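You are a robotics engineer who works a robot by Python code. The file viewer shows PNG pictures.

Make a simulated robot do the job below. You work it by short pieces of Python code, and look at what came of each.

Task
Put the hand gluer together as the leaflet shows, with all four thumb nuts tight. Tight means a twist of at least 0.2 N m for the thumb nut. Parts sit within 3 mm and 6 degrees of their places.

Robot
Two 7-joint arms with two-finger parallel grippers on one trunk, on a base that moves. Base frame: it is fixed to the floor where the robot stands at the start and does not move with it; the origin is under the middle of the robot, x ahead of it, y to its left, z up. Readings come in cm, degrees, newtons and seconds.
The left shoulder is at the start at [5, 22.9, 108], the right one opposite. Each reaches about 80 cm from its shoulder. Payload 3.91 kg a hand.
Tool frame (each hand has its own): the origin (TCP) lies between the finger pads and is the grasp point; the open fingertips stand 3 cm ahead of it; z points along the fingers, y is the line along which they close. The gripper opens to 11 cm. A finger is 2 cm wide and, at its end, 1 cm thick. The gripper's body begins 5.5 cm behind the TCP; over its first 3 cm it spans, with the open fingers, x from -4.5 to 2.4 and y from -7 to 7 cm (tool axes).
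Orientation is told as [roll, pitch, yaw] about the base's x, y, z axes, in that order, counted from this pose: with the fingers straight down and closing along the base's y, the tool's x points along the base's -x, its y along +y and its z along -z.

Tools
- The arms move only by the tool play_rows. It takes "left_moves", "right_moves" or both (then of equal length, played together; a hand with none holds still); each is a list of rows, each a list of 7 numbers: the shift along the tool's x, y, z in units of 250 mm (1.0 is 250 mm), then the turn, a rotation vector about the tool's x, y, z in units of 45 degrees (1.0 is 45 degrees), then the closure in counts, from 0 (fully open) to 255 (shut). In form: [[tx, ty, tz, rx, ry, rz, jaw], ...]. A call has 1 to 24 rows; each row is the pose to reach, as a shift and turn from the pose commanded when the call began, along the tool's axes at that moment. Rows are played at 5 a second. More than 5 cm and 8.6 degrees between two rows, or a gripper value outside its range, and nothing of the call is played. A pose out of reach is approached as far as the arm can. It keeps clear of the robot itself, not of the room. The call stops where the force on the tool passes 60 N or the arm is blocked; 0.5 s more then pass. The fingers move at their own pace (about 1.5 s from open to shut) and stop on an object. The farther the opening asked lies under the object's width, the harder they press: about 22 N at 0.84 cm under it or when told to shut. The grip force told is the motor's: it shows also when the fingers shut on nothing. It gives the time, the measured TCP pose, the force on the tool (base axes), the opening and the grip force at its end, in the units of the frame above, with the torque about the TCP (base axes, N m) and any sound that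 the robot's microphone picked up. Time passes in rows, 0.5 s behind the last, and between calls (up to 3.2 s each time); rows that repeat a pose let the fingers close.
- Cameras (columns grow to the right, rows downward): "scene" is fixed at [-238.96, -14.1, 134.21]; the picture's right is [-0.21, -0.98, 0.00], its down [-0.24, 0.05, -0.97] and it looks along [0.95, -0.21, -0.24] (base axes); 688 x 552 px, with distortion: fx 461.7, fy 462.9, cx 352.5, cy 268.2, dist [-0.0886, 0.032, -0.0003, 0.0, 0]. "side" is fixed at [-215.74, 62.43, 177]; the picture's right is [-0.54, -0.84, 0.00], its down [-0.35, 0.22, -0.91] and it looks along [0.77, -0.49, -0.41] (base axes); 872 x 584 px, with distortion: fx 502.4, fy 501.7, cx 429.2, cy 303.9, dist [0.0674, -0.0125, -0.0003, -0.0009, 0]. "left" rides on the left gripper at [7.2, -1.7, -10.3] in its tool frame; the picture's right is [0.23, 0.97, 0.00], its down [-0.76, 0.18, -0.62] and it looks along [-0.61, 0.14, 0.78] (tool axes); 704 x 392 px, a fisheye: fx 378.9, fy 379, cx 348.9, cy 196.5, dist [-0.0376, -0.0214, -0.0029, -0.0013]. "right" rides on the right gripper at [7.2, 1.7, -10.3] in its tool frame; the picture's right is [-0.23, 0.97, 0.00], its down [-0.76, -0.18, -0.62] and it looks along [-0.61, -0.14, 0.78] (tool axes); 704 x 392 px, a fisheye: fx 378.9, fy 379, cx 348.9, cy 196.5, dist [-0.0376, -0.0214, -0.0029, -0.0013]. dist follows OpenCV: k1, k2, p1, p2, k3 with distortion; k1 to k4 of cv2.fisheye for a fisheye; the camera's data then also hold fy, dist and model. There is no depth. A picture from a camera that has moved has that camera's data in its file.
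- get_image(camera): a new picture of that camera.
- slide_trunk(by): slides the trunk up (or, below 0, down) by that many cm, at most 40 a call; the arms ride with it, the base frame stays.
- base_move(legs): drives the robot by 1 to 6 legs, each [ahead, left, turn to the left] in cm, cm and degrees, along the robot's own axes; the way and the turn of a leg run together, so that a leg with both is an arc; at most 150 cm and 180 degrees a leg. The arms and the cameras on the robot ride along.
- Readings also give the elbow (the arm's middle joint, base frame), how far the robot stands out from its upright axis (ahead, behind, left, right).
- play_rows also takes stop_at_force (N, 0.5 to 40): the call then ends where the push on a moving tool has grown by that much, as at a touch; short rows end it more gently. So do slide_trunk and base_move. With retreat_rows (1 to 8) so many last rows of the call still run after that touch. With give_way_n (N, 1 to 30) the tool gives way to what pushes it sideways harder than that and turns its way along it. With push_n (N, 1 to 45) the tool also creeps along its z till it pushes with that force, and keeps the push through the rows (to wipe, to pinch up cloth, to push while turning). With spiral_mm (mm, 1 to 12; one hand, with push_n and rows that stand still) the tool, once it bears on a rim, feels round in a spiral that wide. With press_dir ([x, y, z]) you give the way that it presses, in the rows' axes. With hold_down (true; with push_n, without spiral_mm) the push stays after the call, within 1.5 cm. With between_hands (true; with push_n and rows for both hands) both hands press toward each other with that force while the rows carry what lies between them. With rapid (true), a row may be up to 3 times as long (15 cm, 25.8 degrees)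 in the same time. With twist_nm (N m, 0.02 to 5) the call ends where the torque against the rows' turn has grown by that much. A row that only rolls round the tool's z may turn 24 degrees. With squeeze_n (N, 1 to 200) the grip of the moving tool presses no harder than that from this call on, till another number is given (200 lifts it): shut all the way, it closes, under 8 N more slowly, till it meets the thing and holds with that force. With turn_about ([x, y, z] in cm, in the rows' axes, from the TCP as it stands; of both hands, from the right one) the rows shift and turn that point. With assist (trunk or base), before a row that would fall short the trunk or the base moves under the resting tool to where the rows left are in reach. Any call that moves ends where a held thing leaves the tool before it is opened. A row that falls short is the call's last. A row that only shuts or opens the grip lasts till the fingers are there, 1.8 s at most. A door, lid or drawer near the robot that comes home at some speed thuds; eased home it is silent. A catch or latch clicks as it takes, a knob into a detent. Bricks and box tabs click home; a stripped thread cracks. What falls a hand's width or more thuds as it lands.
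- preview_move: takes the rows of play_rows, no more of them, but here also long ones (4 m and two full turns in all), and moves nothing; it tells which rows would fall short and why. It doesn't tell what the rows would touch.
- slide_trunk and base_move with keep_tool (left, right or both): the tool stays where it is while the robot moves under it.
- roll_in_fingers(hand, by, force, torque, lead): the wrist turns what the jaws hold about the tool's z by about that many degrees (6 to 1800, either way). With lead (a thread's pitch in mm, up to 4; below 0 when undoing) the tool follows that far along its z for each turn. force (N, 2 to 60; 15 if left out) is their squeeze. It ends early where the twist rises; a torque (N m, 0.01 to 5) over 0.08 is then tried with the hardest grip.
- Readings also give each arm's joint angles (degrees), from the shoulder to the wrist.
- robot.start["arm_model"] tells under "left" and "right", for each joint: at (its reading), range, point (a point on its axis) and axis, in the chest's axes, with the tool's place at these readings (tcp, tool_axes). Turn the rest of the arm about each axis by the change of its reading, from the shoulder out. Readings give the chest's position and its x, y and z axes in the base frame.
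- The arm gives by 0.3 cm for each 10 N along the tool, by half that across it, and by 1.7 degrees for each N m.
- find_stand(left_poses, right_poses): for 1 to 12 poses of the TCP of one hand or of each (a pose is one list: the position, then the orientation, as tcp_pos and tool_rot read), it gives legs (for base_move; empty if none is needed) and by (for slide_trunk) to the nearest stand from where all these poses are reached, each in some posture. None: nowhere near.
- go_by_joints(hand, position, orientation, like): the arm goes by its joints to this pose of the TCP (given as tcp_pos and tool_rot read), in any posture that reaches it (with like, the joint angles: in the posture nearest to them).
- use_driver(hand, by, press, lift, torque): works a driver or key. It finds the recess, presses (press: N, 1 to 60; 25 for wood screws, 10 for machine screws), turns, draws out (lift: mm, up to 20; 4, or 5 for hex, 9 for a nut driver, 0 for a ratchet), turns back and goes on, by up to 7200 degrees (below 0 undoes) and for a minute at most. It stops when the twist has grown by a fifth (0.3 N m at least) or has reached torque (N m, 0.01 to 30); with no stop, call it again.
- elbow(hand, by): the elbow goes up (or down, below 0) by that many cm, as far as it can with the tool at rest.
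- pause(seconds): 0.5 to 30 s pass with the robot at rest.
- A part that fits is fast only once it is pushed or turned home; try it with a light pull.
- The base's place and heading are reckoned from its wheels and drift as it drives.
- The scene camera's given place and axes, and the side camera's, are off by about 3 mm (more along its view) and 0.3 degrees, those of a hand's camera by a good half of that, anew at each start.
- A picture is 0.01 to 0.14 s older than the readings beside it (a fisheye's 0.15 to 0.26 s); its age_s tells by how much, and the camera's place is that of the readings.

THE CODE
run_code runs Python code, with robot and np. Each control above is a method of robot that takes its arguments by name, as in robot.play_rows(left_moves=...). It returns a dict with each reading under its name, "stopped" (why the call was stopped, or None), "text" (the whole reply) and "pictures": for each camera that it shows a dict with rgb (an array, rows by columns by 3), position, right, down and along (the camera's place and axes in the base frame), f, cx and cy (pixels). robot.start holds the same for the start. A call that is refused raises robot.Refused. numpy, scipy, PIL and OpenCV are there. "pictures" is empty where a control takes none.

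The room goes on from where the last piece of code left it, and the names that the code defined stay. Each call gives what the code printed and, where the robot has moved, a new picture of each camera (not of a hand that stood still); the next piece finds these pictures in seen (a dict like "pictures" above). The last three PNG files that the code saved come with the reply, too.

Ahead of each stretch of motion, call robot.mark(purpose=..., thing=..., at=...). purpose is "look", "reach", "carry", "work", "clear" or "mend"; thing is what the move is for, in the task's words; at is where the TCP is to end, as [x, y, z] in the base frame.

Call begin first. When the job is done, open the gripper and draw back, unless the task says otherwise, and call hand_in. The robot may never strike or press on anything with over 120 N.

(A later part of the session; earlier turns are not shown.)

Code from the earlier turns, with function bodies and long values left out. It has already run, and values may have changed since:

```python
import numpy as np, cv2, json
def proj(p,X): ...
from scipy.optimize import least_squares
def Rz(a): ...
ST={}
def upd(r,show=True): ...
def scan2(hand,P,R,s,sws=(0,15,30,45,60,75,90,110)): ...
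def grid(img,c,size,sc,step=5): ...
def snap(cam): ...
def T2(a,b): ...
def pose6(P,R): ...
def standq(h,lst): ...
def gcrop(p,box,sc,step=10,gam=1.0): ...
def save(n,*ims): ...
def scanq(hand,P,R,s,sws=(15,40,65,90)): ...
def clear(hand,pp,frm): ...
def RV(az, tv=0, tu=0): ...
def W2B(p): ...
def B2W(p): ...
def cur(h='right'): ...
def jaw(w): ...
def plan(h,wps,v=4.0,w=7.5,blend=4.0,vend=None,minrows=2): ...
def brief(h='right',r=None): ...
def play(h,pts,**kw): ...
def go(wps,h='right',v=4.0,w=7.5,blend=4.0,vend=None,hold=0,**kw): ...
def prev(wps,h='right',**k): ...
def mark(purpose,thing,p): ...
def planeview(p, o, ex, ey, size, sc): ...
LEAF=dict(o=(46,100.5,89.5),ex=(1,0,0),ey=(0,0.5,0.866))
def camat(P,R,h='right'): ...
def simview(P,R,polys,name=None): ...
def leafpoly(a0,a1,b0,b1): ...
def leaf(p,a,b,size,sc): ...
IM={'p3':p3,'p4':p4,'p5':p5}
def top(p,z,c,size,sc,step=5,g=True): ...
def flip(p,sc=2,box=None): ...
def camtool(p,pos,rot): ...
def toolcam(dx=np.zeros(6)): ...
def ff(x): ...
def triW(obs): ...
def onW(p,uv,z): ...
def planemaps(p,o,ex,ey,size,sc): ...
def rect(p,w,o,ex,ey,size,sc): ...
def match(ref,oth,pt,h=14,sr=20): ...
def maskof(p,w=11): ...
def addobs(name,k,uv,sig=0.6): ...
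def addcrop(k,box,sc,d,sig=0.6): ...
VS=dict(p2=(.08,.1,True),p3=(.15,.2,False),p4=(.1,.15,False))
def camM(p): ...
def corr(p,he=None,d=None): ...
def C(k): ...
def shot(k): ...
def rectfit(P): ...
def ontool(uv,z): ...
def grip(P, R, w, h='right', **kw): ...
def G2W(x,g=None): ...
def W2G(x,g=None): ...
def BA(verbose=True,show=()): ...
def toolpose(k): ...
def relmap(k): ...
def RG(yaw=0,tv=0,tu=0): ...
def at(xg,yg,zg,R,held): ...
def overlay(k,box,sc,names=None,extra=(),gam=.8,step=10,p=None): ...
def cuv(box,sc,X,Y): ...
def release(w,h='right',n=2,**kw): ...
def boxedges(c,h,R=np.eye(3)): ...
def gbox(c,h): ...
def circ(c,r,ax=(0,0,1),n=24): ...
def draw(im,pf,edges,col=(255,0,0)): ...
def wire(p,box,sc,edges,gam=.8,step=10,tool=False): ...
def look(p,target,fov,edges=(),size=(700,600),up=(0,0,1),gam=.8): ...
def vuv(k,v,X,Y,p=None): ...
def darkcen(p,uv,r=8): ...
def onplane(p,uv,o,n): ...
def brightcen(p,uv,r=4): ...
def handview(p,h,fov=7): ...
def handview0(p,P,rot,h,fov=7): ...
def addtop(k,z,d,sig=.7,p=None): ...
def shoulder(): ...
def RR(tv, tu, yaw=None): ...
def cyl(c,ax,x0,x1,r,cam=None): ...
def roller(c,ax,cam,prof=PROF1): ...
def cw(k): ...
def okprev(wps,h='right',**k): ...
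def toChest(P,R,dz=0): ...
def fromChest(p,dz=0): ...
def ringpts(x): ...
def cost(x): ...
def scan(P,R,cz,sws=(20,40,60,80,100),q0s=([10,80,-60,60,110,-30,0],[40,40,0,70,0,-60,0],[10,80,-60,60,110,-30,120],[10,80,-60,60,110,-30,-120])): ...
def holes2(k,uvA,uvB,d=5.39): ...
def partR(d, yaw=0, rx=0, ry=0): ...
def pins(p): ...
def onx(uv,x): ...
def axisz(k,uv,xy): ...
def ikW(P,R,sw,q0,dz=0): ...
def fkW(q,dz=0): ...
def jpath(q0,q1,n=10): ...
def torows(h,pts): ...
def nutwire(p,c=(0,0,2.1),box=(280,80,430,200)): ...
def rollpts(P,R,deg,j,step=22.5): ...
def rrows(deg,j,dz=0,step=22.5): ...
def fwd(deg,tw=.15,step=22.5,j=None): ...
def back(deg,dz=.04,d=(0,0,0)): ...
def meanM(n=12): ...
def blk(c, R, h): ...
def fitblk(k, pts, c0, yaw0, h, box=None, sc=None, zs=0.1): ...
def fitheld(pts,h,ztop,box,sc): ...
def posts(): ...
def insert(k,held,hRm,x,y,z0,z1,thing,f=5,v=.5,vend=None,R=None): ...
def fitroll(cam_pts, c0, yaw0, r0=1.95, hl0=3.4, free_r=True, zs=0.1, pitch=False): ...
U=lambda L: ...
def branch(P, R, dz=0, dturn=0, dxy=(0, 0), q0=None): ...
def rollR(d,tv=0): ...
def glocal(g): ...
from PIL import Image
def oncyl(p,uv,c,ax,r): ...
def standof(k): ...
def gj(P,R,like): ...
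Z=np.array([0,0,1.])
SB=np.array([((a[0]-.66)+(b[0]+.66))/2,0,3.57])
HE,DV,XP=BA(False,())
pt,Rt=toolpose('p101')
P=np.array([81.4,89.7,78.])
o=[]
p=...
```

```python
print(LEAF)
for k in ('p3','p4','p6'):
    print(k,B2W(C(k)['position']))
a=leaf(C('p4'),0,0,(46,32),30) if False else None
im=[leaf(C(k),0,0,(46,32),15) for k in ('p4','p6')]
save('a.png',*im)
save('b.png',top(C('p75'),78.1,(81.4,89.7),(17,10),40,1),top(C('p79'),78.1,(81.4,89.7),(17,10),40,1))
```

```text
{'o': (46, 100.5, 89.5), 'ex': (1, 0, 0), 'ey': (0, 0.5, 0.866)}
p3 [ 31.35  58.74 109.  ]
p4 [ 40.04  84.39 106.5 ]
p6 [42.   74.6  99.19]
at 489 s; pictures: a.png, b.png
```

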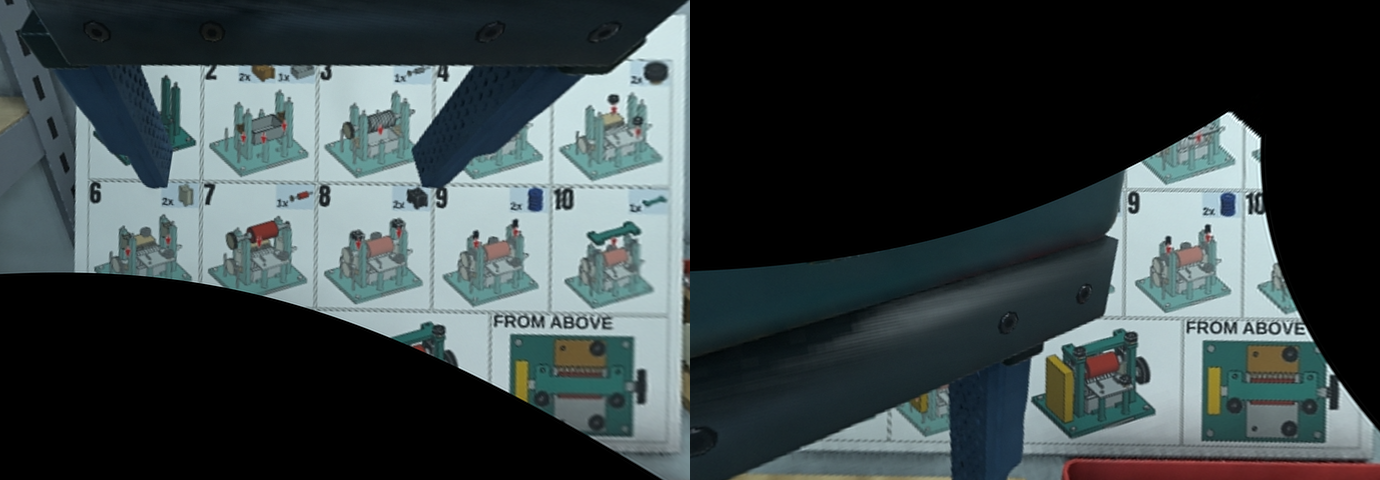

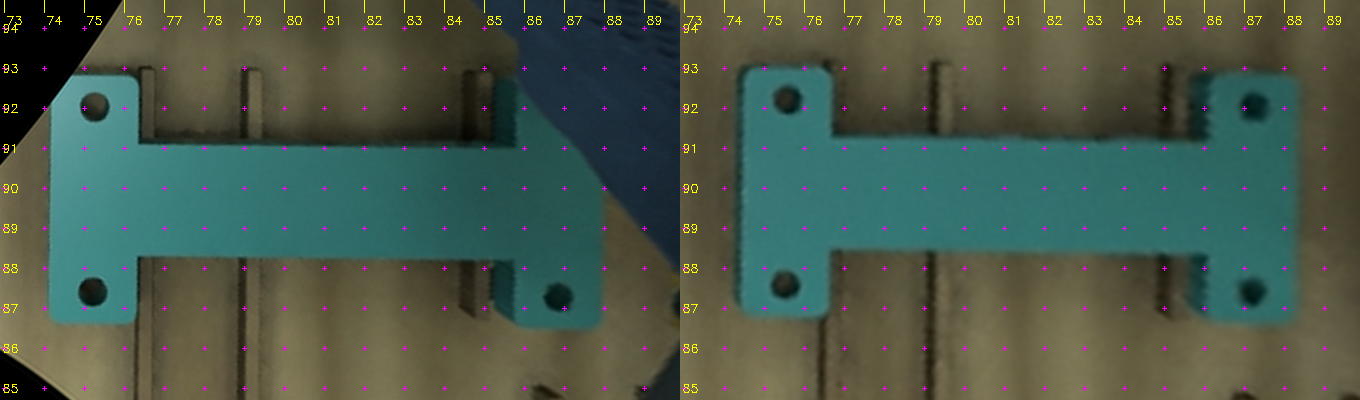

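```python
def post(P,R,off=(0,0),cz=None,sws=(30,45,60,75,90,110),q0=None,show=True):
    cz=cz or ST['chest position'][2];dz=cz-ST['chest position'][2];P2=np.array(P,float)-[*off,0];o=[]
    for sw in sws:
        best=None
        for q7 in (0,110,-110):
            q,e,s=ikW(P2,R,sw,q0 if q0 is not None else [-10,45,10,90,50,-80,q7],dz)
            if e<.05 and abs(s-sw)<8 and (best is None or abs(q[0])<abs(best[0])-3): best=q
            if q0 is not None: break
        if best is not None: o.append((sw,np.round(best).astype(int).tolist(),np.round(fkW(best,dz)[2][3]+[*off,0]).astype(int).tolist()))
    if show:
        for x in o: print('    ',x)
    return o
off=(1.3,5.3)
for n,P,R,czs in (('bridge pick',[81.6,89.7,80.1],RV(90,0,20),(110,118)),('bridge place',[57.7,70.3,95],RV(90,0,20),(110,118,126)),('nutR',[63.1,67.85,94.5],RG(0),(126,)),('nutL',[51.5,68.1,94.5],RG(0),(126,)),('guard',[91.5,89.7,88.5],RV(90,0,25),(110,118))):
    for cz in czs:
        print(n,cz);post(P,R,off,cz)
```

```text
bridge pick 110
     (30, [1, 52, 50, 62, 11, -98, -112], [65, 62, 92])
     (45, [-8, 57, 45, 62, 25, -95, -104], [68, 61, 94])
     (60, [-19, 62, 41, 62, 38, -91, -98], [70, 60, 97])
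     (75, [-30, 68, 39, 62, 51, -86, -92], [72, 60, 100])
     (90, [-45, 74, 40, 62, 63, -79, -88], [72, 60, 104])
     (110, [-66, 79, 48, 62, 74, -73, -85], [72, 61, 107])
bridge pick 118
     (30, [3, 48, 47, 52, 9, -85, -110], [64, 62, 98])
     (45, [-3, 53, 38, 52, 22, -83, -104], [66, 61, 100])
     (60, [-10, 58, 30, 52, 35, -80, -98], [68, 61, 102])
     (75, [-15, 64, 21, 52, 47, -76, -93], [69, 61, 105])
     (90, [-20, 70, 12, 52, 59, -71, -89], [70, 62, 108])
     (110, [-23, 79, -4, 52, 76, -63, -85], [70, 63, 111])
bridge place 110
     (90, [84, 116, -79, 138, 85, -109, -33], [76, 53, 112])
     (110, [50, 124, -57, 138, 92, -90, -33], [74, 52, 121])
bridge place 118
     (75, [-57, 58, 56, 138, 62, -115, -38], [75, 52, 109])
     (90, [-66, 61, 61, 138, 65, -110, -35], [75, 52, 112])
     (110, [57, 115, -79, 138, 76, -85, -26], [75, 55, 124])
bridge place 126
     (60, [-40, 43, 34, 132, 38, -115, -50], [71, 48, 108])
     (75, [-49, 51, 36, 132, 46, -108, -41], [73, 50, 113])
     (90, [-65, 62, 42, 132, 54, -97, -32], [75, 53, 119])
     (110, [76, 107, -110, 132, 61, -81, -22], [74, 58, 127])
nutR 126
     (45, [-36, 20, 60, 127, 45, -115, 8], [65, 40, 102])
     (60, [-48, 27, 58, 127, 55, -104, 17], [70, 39, 107])
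     (75, [-61, 34, 58, 127, 62, -93, 25], [73, 40, 113])
nutL 126
     (45, [-32, 27, 38, 136, 44, -115, 34], [66, 44, 102])
     (60, [-42, 37, 37, 136, 52, -105, 44], [70, 46, 107])
     (75, [-53, 48, 39, 136, 58, -93, 52], [74, 48, 113])
     (90, [-66, 57, 44, 136, 63, -82, 58], [75, 51, 118])
guard 110
     (30, [4, 68, 53, 43, 9, -92, -123], [68, 65, 100])
     (45, [-8, 71, 50, 43, 23, -90, -117], [70, 63, 101])
     (60, [-22, 74, 50, 43, 37, -87, -112], [71, 63, 103])
     (75, [-40, 78, 53, 43, 51, -83, -108], [72, 62, 105])
     (90, [-65, 81, 63, 43, 64, -79, -105], [72, 62, 108])
guard 118
     (30, [6, 63, 50, 35, 8, -81, -121], [67, 65, 105])
     (45, [-1, 66, 42, 35, 21, -80, -116], [68, 64, 107])
     (60, [-9, 70, 35, 35, 35, -77, -112], [69, 63, 108])
     (75, [-16, 73, 27, 35, 48, -74, -108], [70, 63, 110])
     (90, [-23, 78, 20, 35, 62, -70, -105], [71, 63, 112])
     (110, [-32, 83, 10, 35, 80, -65, -103], [71, 64, 114])
at 489 s; pictures: none, as the robot has not moved
```

```python
for tu in (22,28):
    R=RV(89.3,0,tu);c=np.array([82.7,89.73,77.7]);P=c-R@[0,0,2.45]
    print('tu',tu,P,'low corner',P+R@[-1,0,3],P+R@[1,0,3])
    for cz in (104,109):
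        print(' pick',cz);post(P,R,(0,0),cz,sws=(20,40,60,80))
    print(' place');post(G2W([1.45,0,14.7])-R@[0,0,2.45],R,(0,0),126.5,sws=(45,60,75,90))
print(fkW(ST['right_joint angles'])[2])
```

```text
tu 22 [81.78 89.73 79.97] low corner [81.98 89.74 76.82] [83.83 89.72 77.56]
 pick 104
     (20, [27, 61, 38, 43, 0, -94, -117], [62, 63, 92])
     (40, [18, 67, 27, 43, 20, -93, -109], [64, 62, 94])
     (60, [11, 73, 15, 43, 38, -90, -103], [66, 61, 96])
     (80, [7, 80, 0, 43, 57, -84, -98], [67, 61, 99])
 pick 109
     (20, [26, 58, 38, 37, 0, -87, -115], [61, 63, 96])
     (40, [19, 64, 25, 37, 18, -86, -109], [64, 62, 97])
     (60, [14, 70, 11, 37, 37, -83, -103], [65, 61, 99])
     (80, [13, 76, -8, 37, 55, -79, -98], [66, 61, 102])
 place
     (60, [-31, 45, 30, 120, 34, -113, -56], [68, 46, 107])
     (75, [-41, 56, 30, 120, 44, -105, -45], [71, 48, 113])
     (90, [-54, 67, 34, 120, 53, -95, -37], [73, 51, 119])
tu 28 [81.55 89.73 79.86] low corner [82.08 89.74 76.74] [83.84 89.72 77.68]
 pick 104
     (20, [24, 57, 39, 48, -5, -94, -115], [61, 63, 90])
     (40, [15, 64, 28, 48, 13, -94, -107], [64, 61, 92])
     (60, [7, 71, 18, 48, 32, -90, -99], [66, 60, 95])
     (80, [1, 79, 5, 48, 50, -85, -93], [68, 60, 98])
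 pick 109
     (20, [23, 55, 39, 43, -6, -87, -113], [61, 62, 94])
     (40, [16, 61, 27, 43, 12, -87, -105], [63, 61, 96])
     (60, [10, 68, 13, 43, 30, -84, -99], [65, 61, 98])
     (80, [8, 75, -4, 43, 48, -79, -93], [67, 61, 101])
 place
     (60, [-30, 49, 24, 119, 32, -115, -51], [69, 48, 108])
     (75, [-36, 57, 23, 119, 40, -110, -43], [70, 50, 112])
     (90, [-47, 69, 25, 119, 50, -100, -33], [72, 53, 118])
[[ 39.29  36.46 126.49]
 [ 44.46  40.3  126.49]
 [ 52.63  42.05 122.42]
 [ 71.04  47.96 112.36]
 [ 65.67  56.03 110.93]
 [ 51.53  70.72 110.08]
 [ 51.55  70.71 104.58]]
at 489 s; pictures: none, as the robot has not moved
```

```python
p0,R0_=cur()
wp=[(p0+[0,0,2.5],R0_,jaw(2.0)),(p0+[1,1,6],RG(6,0,2),jaw(4.2))]
mark('clear','spring',p0+[1,1,6])
if okprev(wp,blend=1.5):
    release(2.0)
    go(wp,blend=1.5)
    RB=RV(89.3,0,20);PB=np.array([81.7,89.75,102.1])
    qb,e,s=ikW(PB,RB,55,[14,70,11,37,37,-83,-103]);print(np.round(qb),e,s)
    jpath(ST['right_joint angles'],qb)
    shot('p103');Image.fromarray(IM['p103']['rgb']).resize((1408,784),Image.LANCZOS).save('a.png')
```

```text
4 rows: every row is in reach
t 489.3 stop None | p [51.54 70.53 91.2 ] rpy [-0.1  0.1 -1.3] F [-0.3  0.1  0.7] M [ 0.    0.02 -0.01] w 2.0 g 0.2
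   q [-40.3, 54.9, 28.5, 117.0, 59.0, -87.8, 45.3] elbow [ 71.3  47.8 112.3] chest z 126.49
   >> right_mean force: [-0.06, -0.13, 0.44]
   >> right joints allow a turn about the tool's z of: [150.0, -220.0]
t 490.5 stop None | p [52.46 71.67 97.21] rpy [-1.7  0.3  4.7] F [0.8 0.2 0.4] M [ 0.01 -0.01 -0.03] w 4.18 g 0.1
   q [-42.0, 58.0, 39.4, 120.2, 65.1, -96.8, 39.5] elbow [ 71.6  48.8 114. ] chest z 126.49
   >> right joints allow a turn about the tool's z of: [140.0, -210.0]
[  14.   72.   17.   41.   36.  -90. -105.] 2.3769792313948666e-14 54.99999999999999
0.0 tcp [52.5 71.7 97.2] tip [52.6 71.7 94.2] z [ 0.03 -0.   -1.  ] cam [ 51.  64. 107.] elb [ 72.  49. 114.] wr [ 52.  72. 116.]
0.1 tcp [54.5 75.8 97.1] tip [54.7 75.9 94.1] z [ 0.06  0.04 -1.  ] cam [ 54.  68. 107.] elb [ 71.  51. 114.] wr [ 53.  75. 116.]
0.2 tcp [56.9 79.5 97.2] tip [57.1 79.8 94.2] z [ 0.09  0.08 -0.99] cam [ 57.  71. 107.] elb [ 70.  52. 114.] wr [ 55.  78. 116.]
0.3 tcp [59.5 82.8 97.6] tip [59.9 83.1 94.6] z [ 0.13  0.1  -0.99] cam [ 60.  75. 107.] elb [ 69.  54. 114.] wr [ 57.  81. 116.]
0.4 tcp [62.4 85.6 98.1] tip [62.9 86.  95.1] z [ 0.17  0.12 -0.98] cam [ 64.  78. 108.] elb [ 69.  55. 114.] wr [ 59.  83. 117.]
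0.5 tcp [65.4 87.9 98.7] tip [66.  88.3 95.8] z [ 0.21  0.13 -0.97] cam [ 67.  80. 109.] elb [ 68.  56. 114.] wr [ 62.  85. 117.]
0.6 tcp [68.6 89.6 99.5] tip [69.4 89.9 96.6] z [ 0.24  0.12 -0.96] cam [ 71.  83. 110.] elb [ 68.  58. 115.] wr [ 64.  87. 118.]
0.7 tcp [ 72.   90.6 100.3] tip [72.8 90.9 97.4] z [ 0.28  0.11 -0.95] cam [ 75.  85. 111.] elb [ 67.  59. 115.] wr [ 67.  89. 118.]
0.8 tcp [ 75.3  91.  101. ] tip [76.2 91.2 98.2] z [ 0.31  0.08 -0.95] cam [ 78.  86. 112.] elb [ 67.  60. 116.] wr [ 69.  89. 119.]
0.9 tcp [ 78.6  90.7 101.6] tip [79.6 90.8 98.8] z [ 0.33  0.05 -0.94] cam [ 82.  87. 113.] elb [ 66.  61. 117.] wr [ 72.  90. 120.]
1.0 tcp [ 81.7  89.8 102.1] tip [82.7 89.8 99.3] z [ 0.34  0.   -0.94] cam [ 85.  88. 114.] elb [ 66.  61. 118.] wr [ 75.  90. 120.]
p103 cam in tool [  7.4    1.56 -10.3 ] rot [ 0.17 -0.06  0.02]
at 491 s; pictures: scene, right, side, a.png
```

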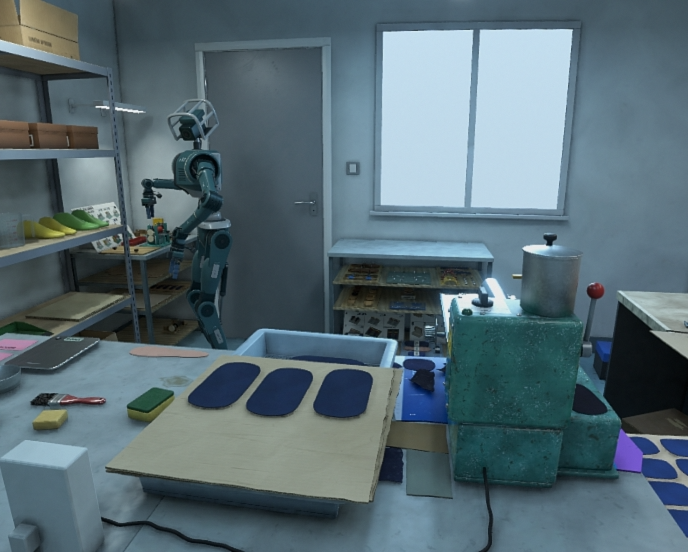

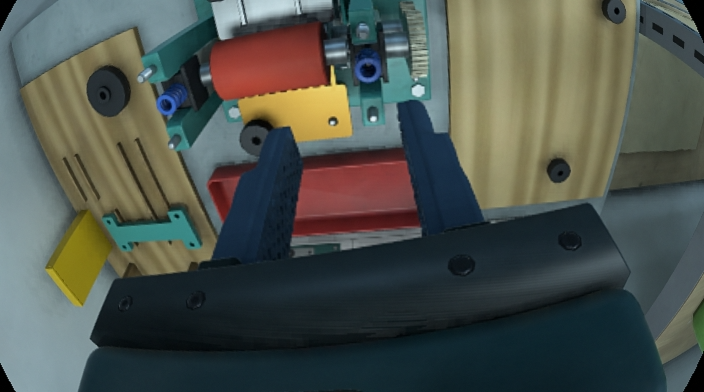

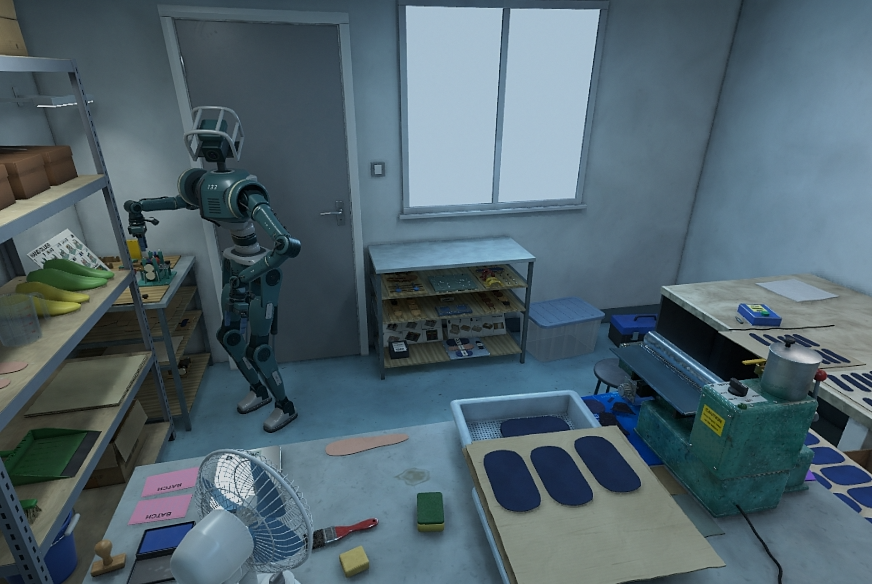

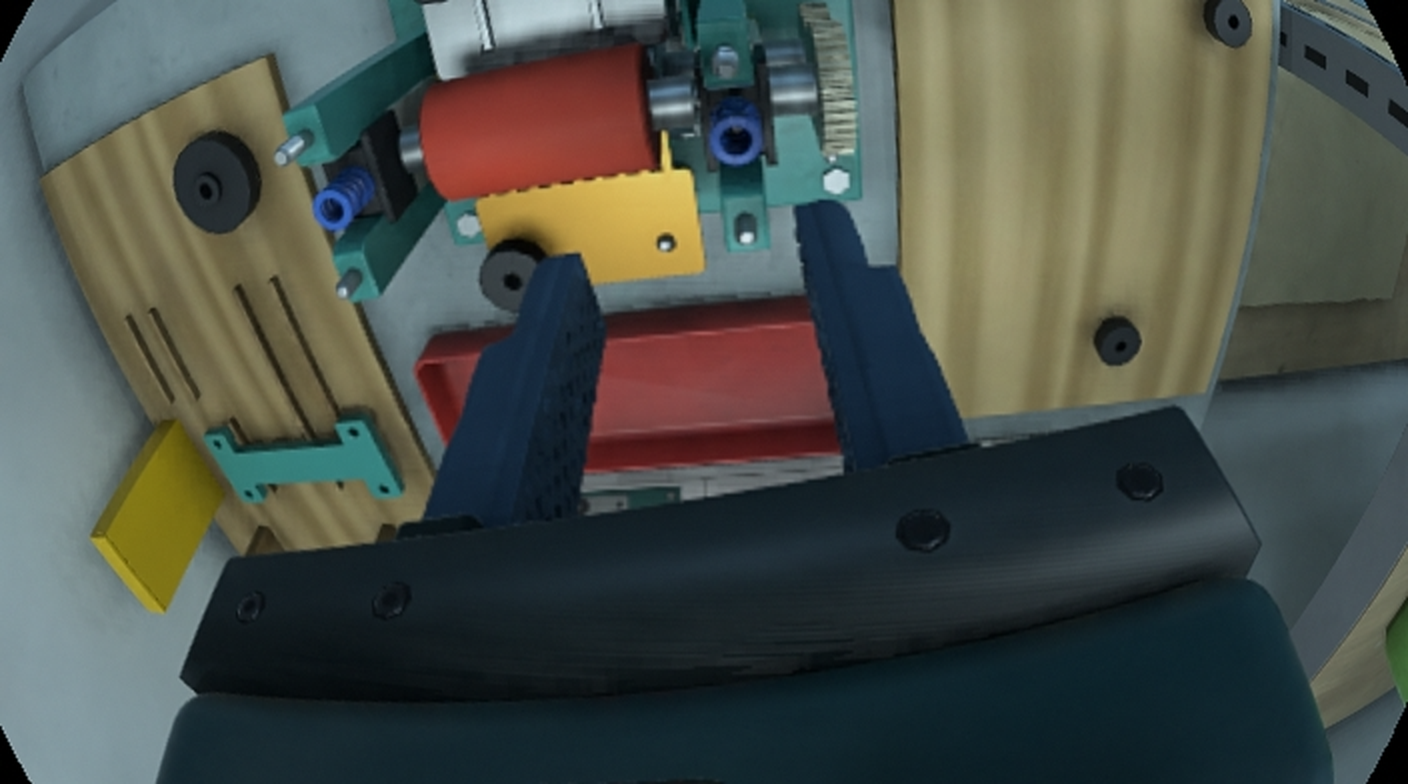

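```python
mark('reach','bridge',[81.7,89.75,80.1])
gj(PB,RB,qb)
shot('p104')
r=upd(robot.slide_trunk(by=-18),False);brief('right',r)
shot('p105');Image.fromarray(IM['p105']['rgb']).resize((1408,784),Image.LANCZOS).save('a.png')
```

```text
t 494.0 stop None | p [ 81.72  89.75 102.1 ] rpy [-0.4 19.9 89.3] F [-0.4 -0.6  0.1] M [-0.    0.01  0.  ] w 4.18 g 0.0
   q [13.6, 72.6, 15.7, 40.5, 37.2, -89.7, -105.0] elbow [ 65.9  61.  118.1] chest z 126.43
p104 cam in tool [  7.37   1.71 -10.36] rot [0.2  0.08 0.07]
t 496.9 stop None | p [81.72 89.82 84.12] rpy [-0.5 20.  89.2] F [-1.2 -0.7 -0.1] M [ 0.02 -0.   -0.01] w 4.18 g 0.0
   q [14.2, 72.1, 16.4, 40.4, 35.9, -89.8, -105.3] elbow [ 65.9  61.2 100.2] chest z 108.58
p105 cam in tool [  7.4    1.7  -10.42] rot [0.1  0.07 0.1 ]
at 497 s; pictures: scene, right, left, side, a.png
```

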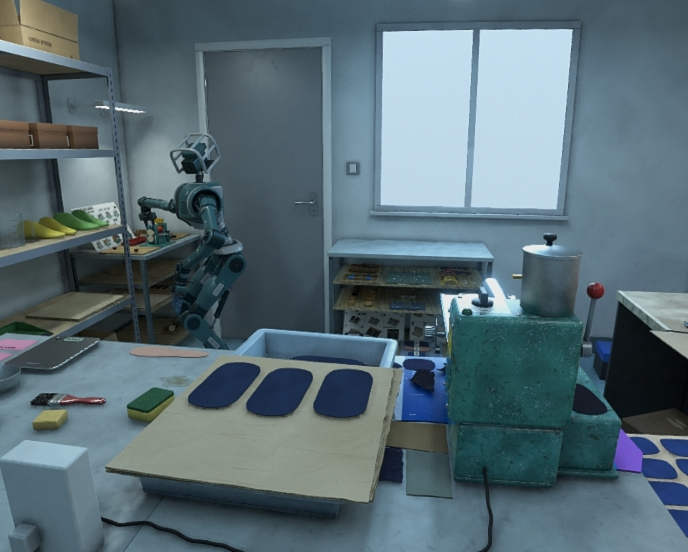

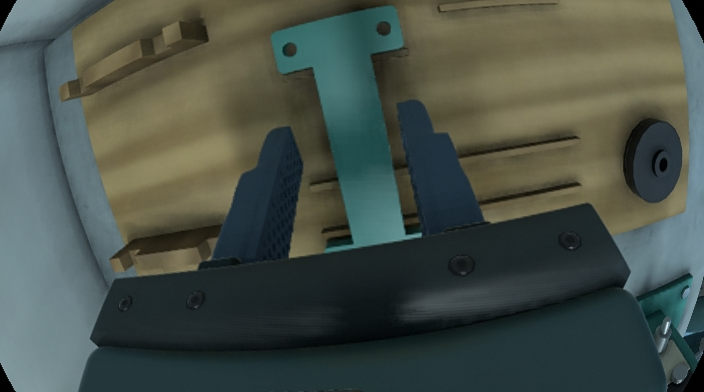

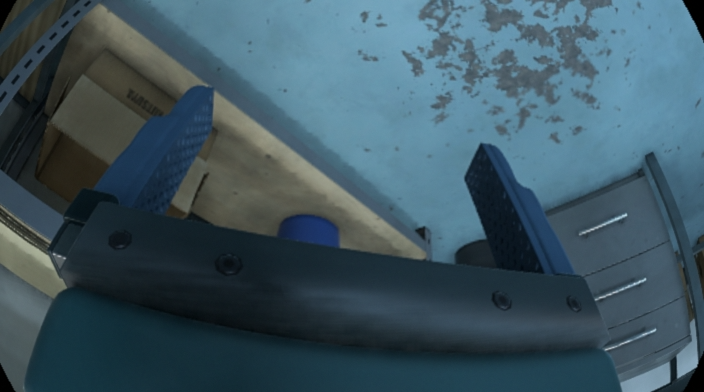

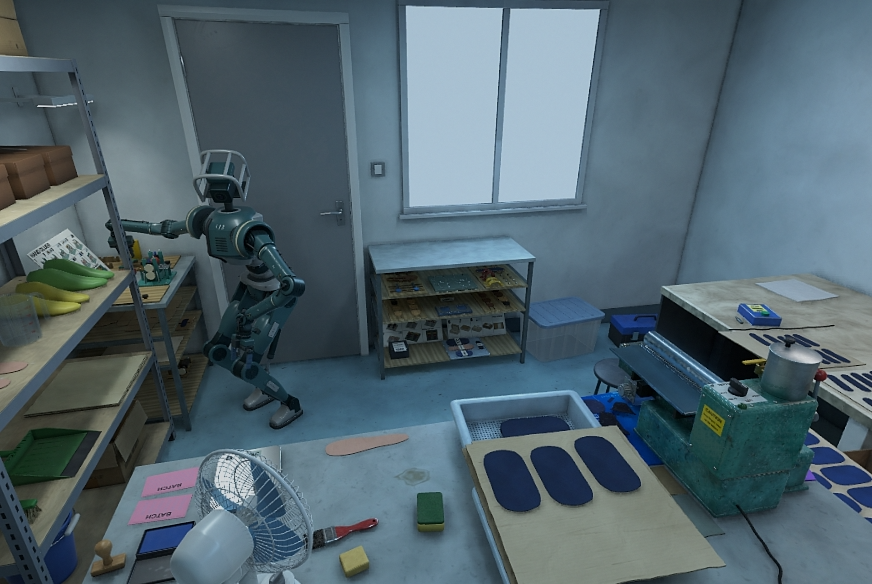

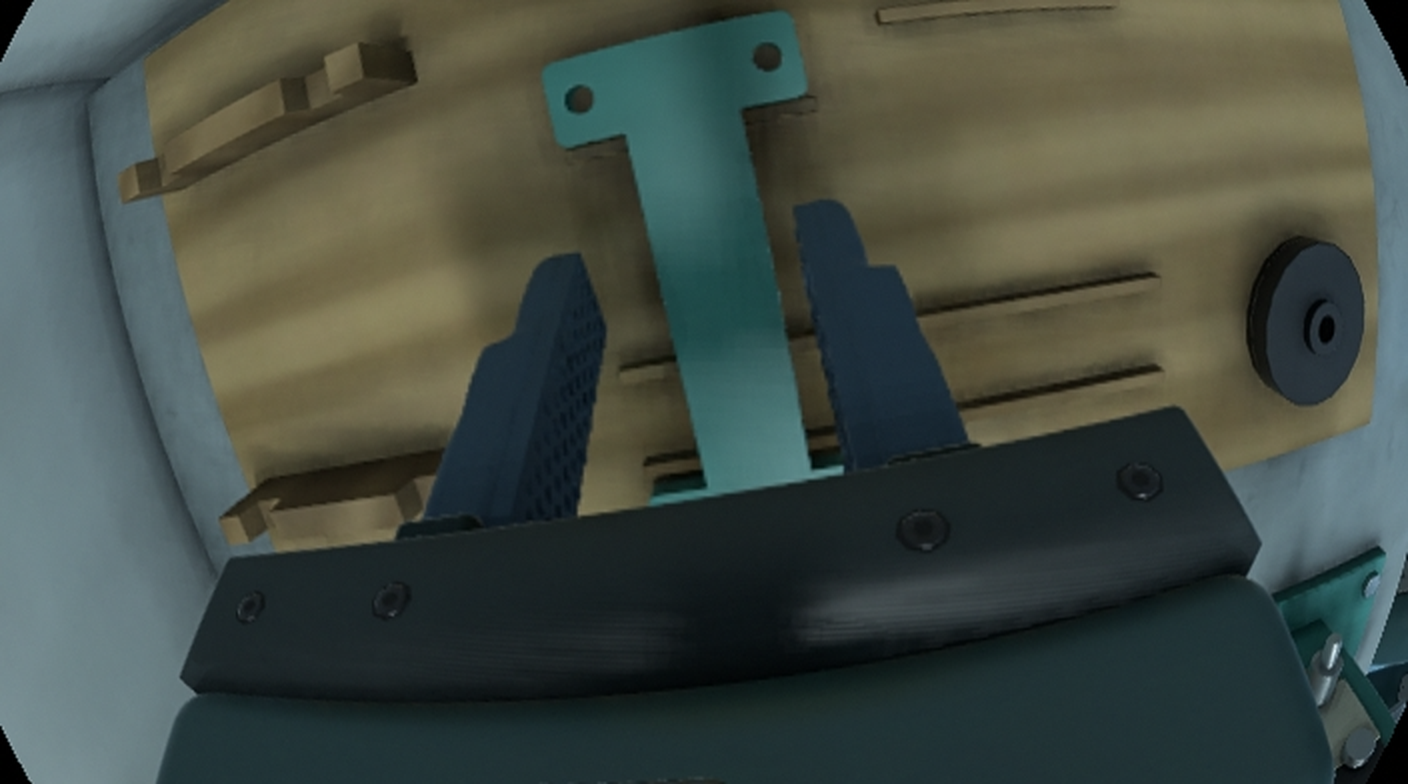

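```python
shot('p105')
save('a.png',gcrop(C('p105'),(260,0,440,270),3.6,10,.8),gcrop(C('p104'),(280,40,420,220),5.3,10,.8))
```

```text
p105 cam in tool [  7.4    1.7  -10.42] rot [0.1  0.07 0.1 ]
at 497 s; pictures: a.png
```

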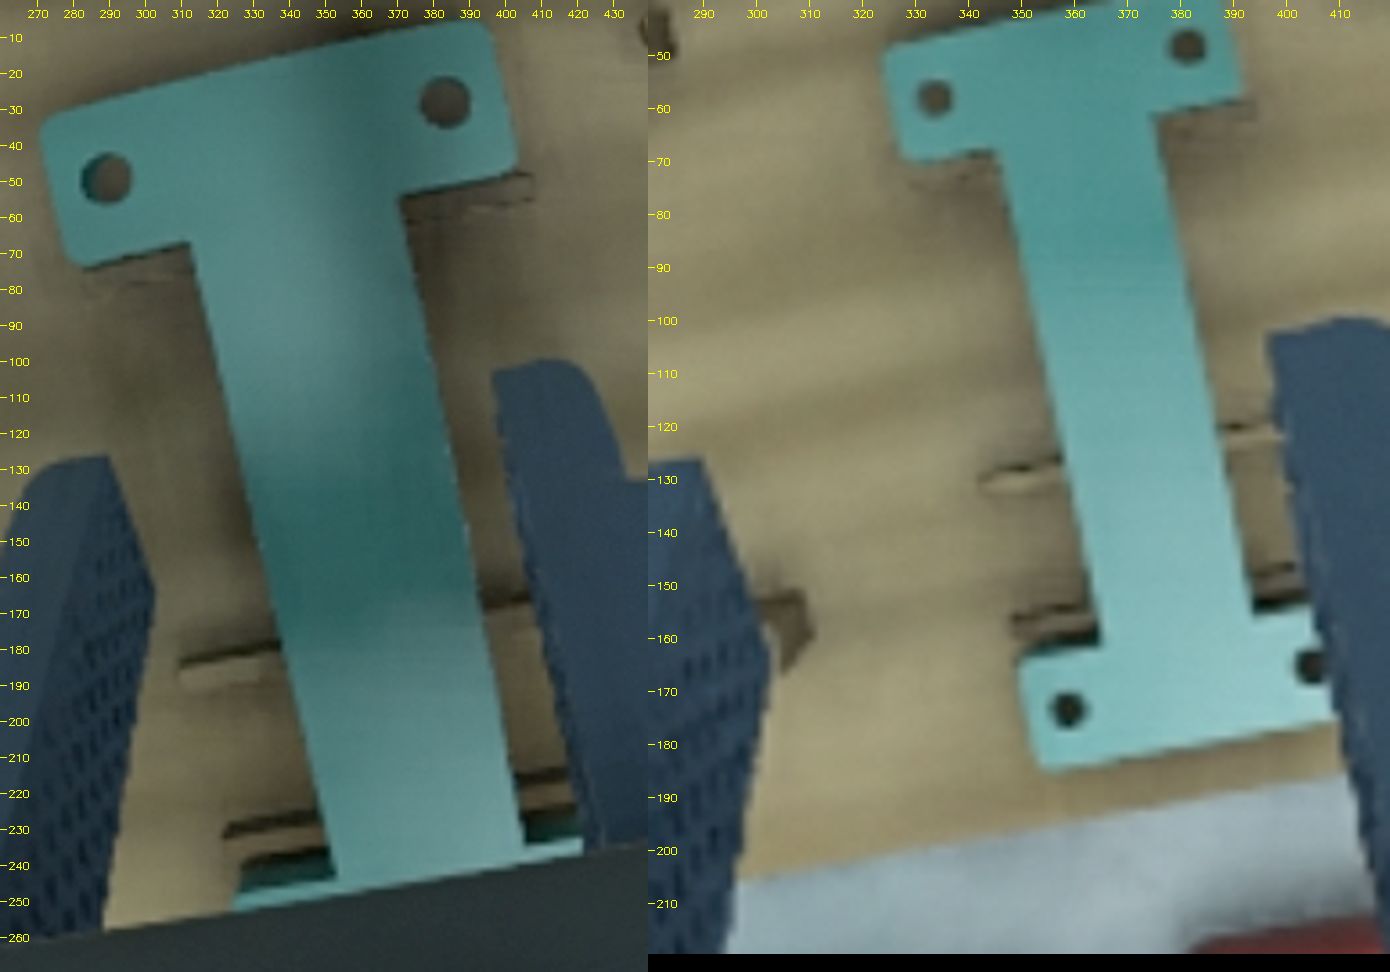

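```python
def bmodel(a=4.7,b=1.43,hx=5.8,hy=2.33):
    d={}
    for s,sx in (('R',1),('L',-1)):
        for t,sy in (('B',1),('F',-1)):
            d['h'+s+t]=np.array([sx*hx,sy*hy,0]);d['c'+s+t]=np.array([sx*a,sy*b,0])
    return d
O5={n:cuv((260,0),3.6,*q) for n,q in dict(hRB=(106,179),hRF=(445,102),cRB=(190,241),cRF=(399,197),cLB=(337,877),cLF=(525,845)).items()}
O4={n:cuv((280,40),5.3,q[0]-648,q[1]) for n,q in dict(hRB=(935,98),hRF=(1187,46),hLB=(1067,710),hLF=(1312,666),cRB=(998,149),cRF=(1155,115),cLB=(1101,645),cLF=(1254,617)).items()}
def f(x):
    M=bmodel(x[4],x[5],5.8,x[6]);o=[]
    for k,O,c in (('p105',O5,x[:3]),('p104',O4,x[:3]+x[7:10])):
        for n,uv in O.items(): o+=list(proj(C(k),W2B(c+Rz(x[3])@M[n]))-uv)
    return np.r_[o,x[7:10]/.15*.5]
s=least_squares(f,[81.3,89.7,78.1,-.7,4.7,1.43,2.33,0,0,0]);print(np.round(s.x,2),np.round(s.fun,1))
BM=bmodel(s.x[4],s.x[5],5.8,s.x[6]);cB=s.x[:3];yB=s.x[3]
p=C('p105')
for uv in ((180,660),(275,645),(182,683),(275,668)): print('rail',onplane(p,cuv((260,0),3.6,*uv),Z*77.3,Z))
print(toolpose('p105')[0],cur()[0])
```

```text
[81.4  89.75 78.27 -0.79  4.67  1.41  2.3   0.04  0.02 -0.01] [ 0.4 -0.1  0.4  0.  -0.3  0.3 -0.3 -0.2 -0.2 -0.1  0.1  0.1 -0.1  0.   0.3  0.   0.3  0.1 -0.1  0.1 -0.3 -0.2 -0.4  0.2  0.4 -0.2 -0.  -0.1  0.1  0.1 -0. ]
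rail [80.2 92.9 77.3]
rail [80.14 91.45 77.3 ]
rail [79.85 92.96 77.3 ]
rail [79.8  91.53 77.3 ]
[81.92 89.78 84.16] [81.72 89.82 84.12]
at 497 s; pictures: none, as the robot has not moved
```

```python
m=relmap('p105');R=Rz(yB)@RV(90,0,20)
P=cB+Rz(yB)@[.6,0,0];P[2]=80.3
Pm,Rm=m(P,R);wp=[(Pm,Rm,None)]
if okprev(wp):
    r=go(wp,v=1.5,stop_at_force=5)
    if not r['stopped']:
        r=release(1.8,n=3)
        shot('p106');save('a.png',gcrop(C('p106'),(240,0,460,270),3.6,10,.8))
```

```text
3 rows: every row is in reach
t 499.2 stop None | p [81.87 89.52 80.28] rpy [ 0.5 20.  89.6] F [-0.1  0.5 -0.6] M [0.   0.02 0.01] w 4.18 g 0.0
   q [17.8, 69.2, 12.4, 35.1, 34.1, -85.1, -106.1] elbow [64.7 61.5 99.3] chest z 108.58
   >> right joints allow a turn about the tool's z of: [300.0, -70.0]
t 500.1 stop None | p [81.87 89.52 80.28] rpy [ 0.5 20.  89.6] F [ 0.5 -0.9  0.1] M [ 0.05 -0.    0.01] w 2.71 g 21.9
   q [17.8, 69.2, 12.4, 35.1, 34.1, -85.1, -106.1] elbow [64.7 61.5 99.3] chest z 108.58
   >> right_mean force: [-0.1, -0.12, -0.13]
   >> right joints allow a turn about the tool's z of: [300.0, -70.0]
p106 cam in tool [  7.14   1.51 -10.38] rot [0.15 0.11 0.13]
at 500 s; pictures: scene, right, side, a.png
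```

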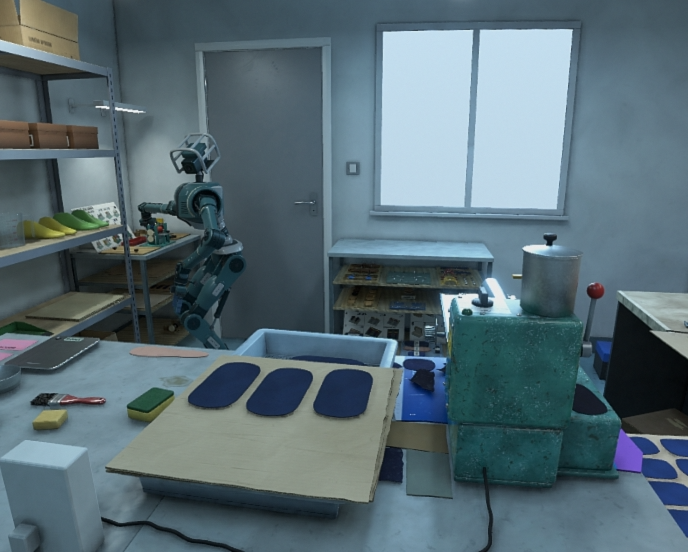

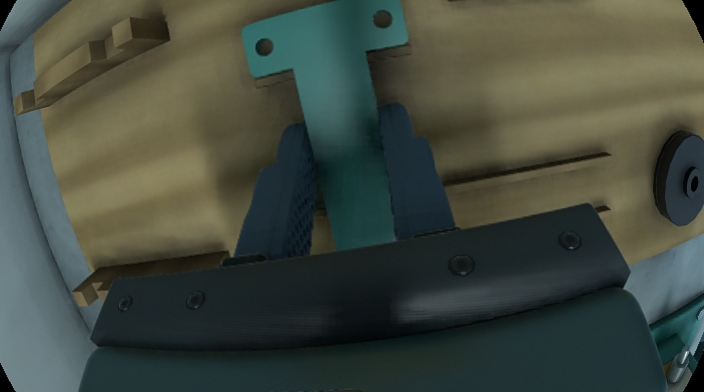

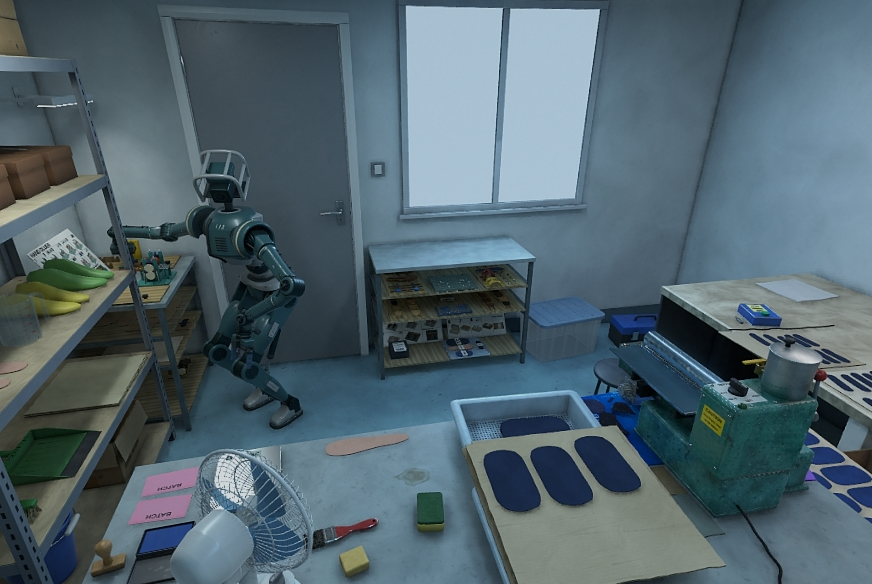

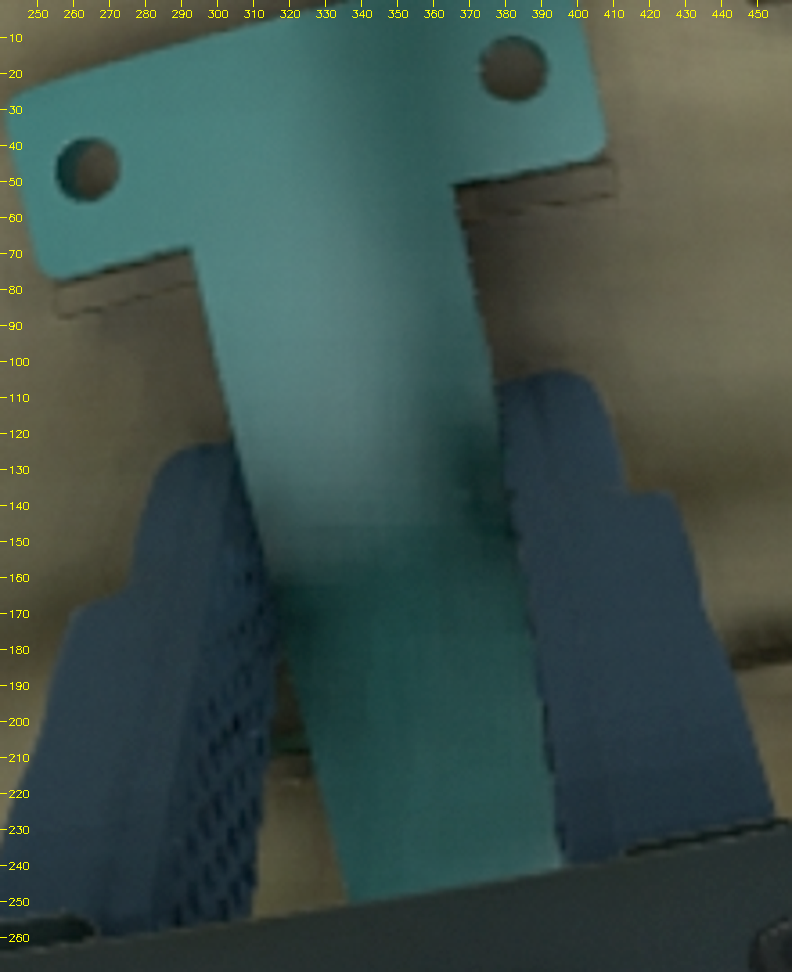

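```python
mark('carry','bridge',[58,70.3,92.2])
r=upd(robot.slide_trunk(by=18),False);brief('right',r)
shot('p107');save('a.png',gcrop(C('p106'),(230,0,430,270),3.4,10,.8),gcrop(C('p107'),(230,0,430,270),3.4,10,.8))
```

```text
t 503.0 stop None | p [81.79 89.63 98.22] rpy [ 0.6 20.  89.6] F [ 0.3  0.2 -1.4] M [ 0.06 -0.04 -0.03] w 2.71 g 20.9
   q [18.1, 69.1, 12.5, 35.0, 33.8, -85.2, -106.2] elbow [ 64.7  61.7 117.2] chest z 126.38
p107 cam in tool [  7.24   1.61 -10.34] rot [0.18 0.06 0.14]
at 503 s; pictures: scene, right, left, side, a.png
```

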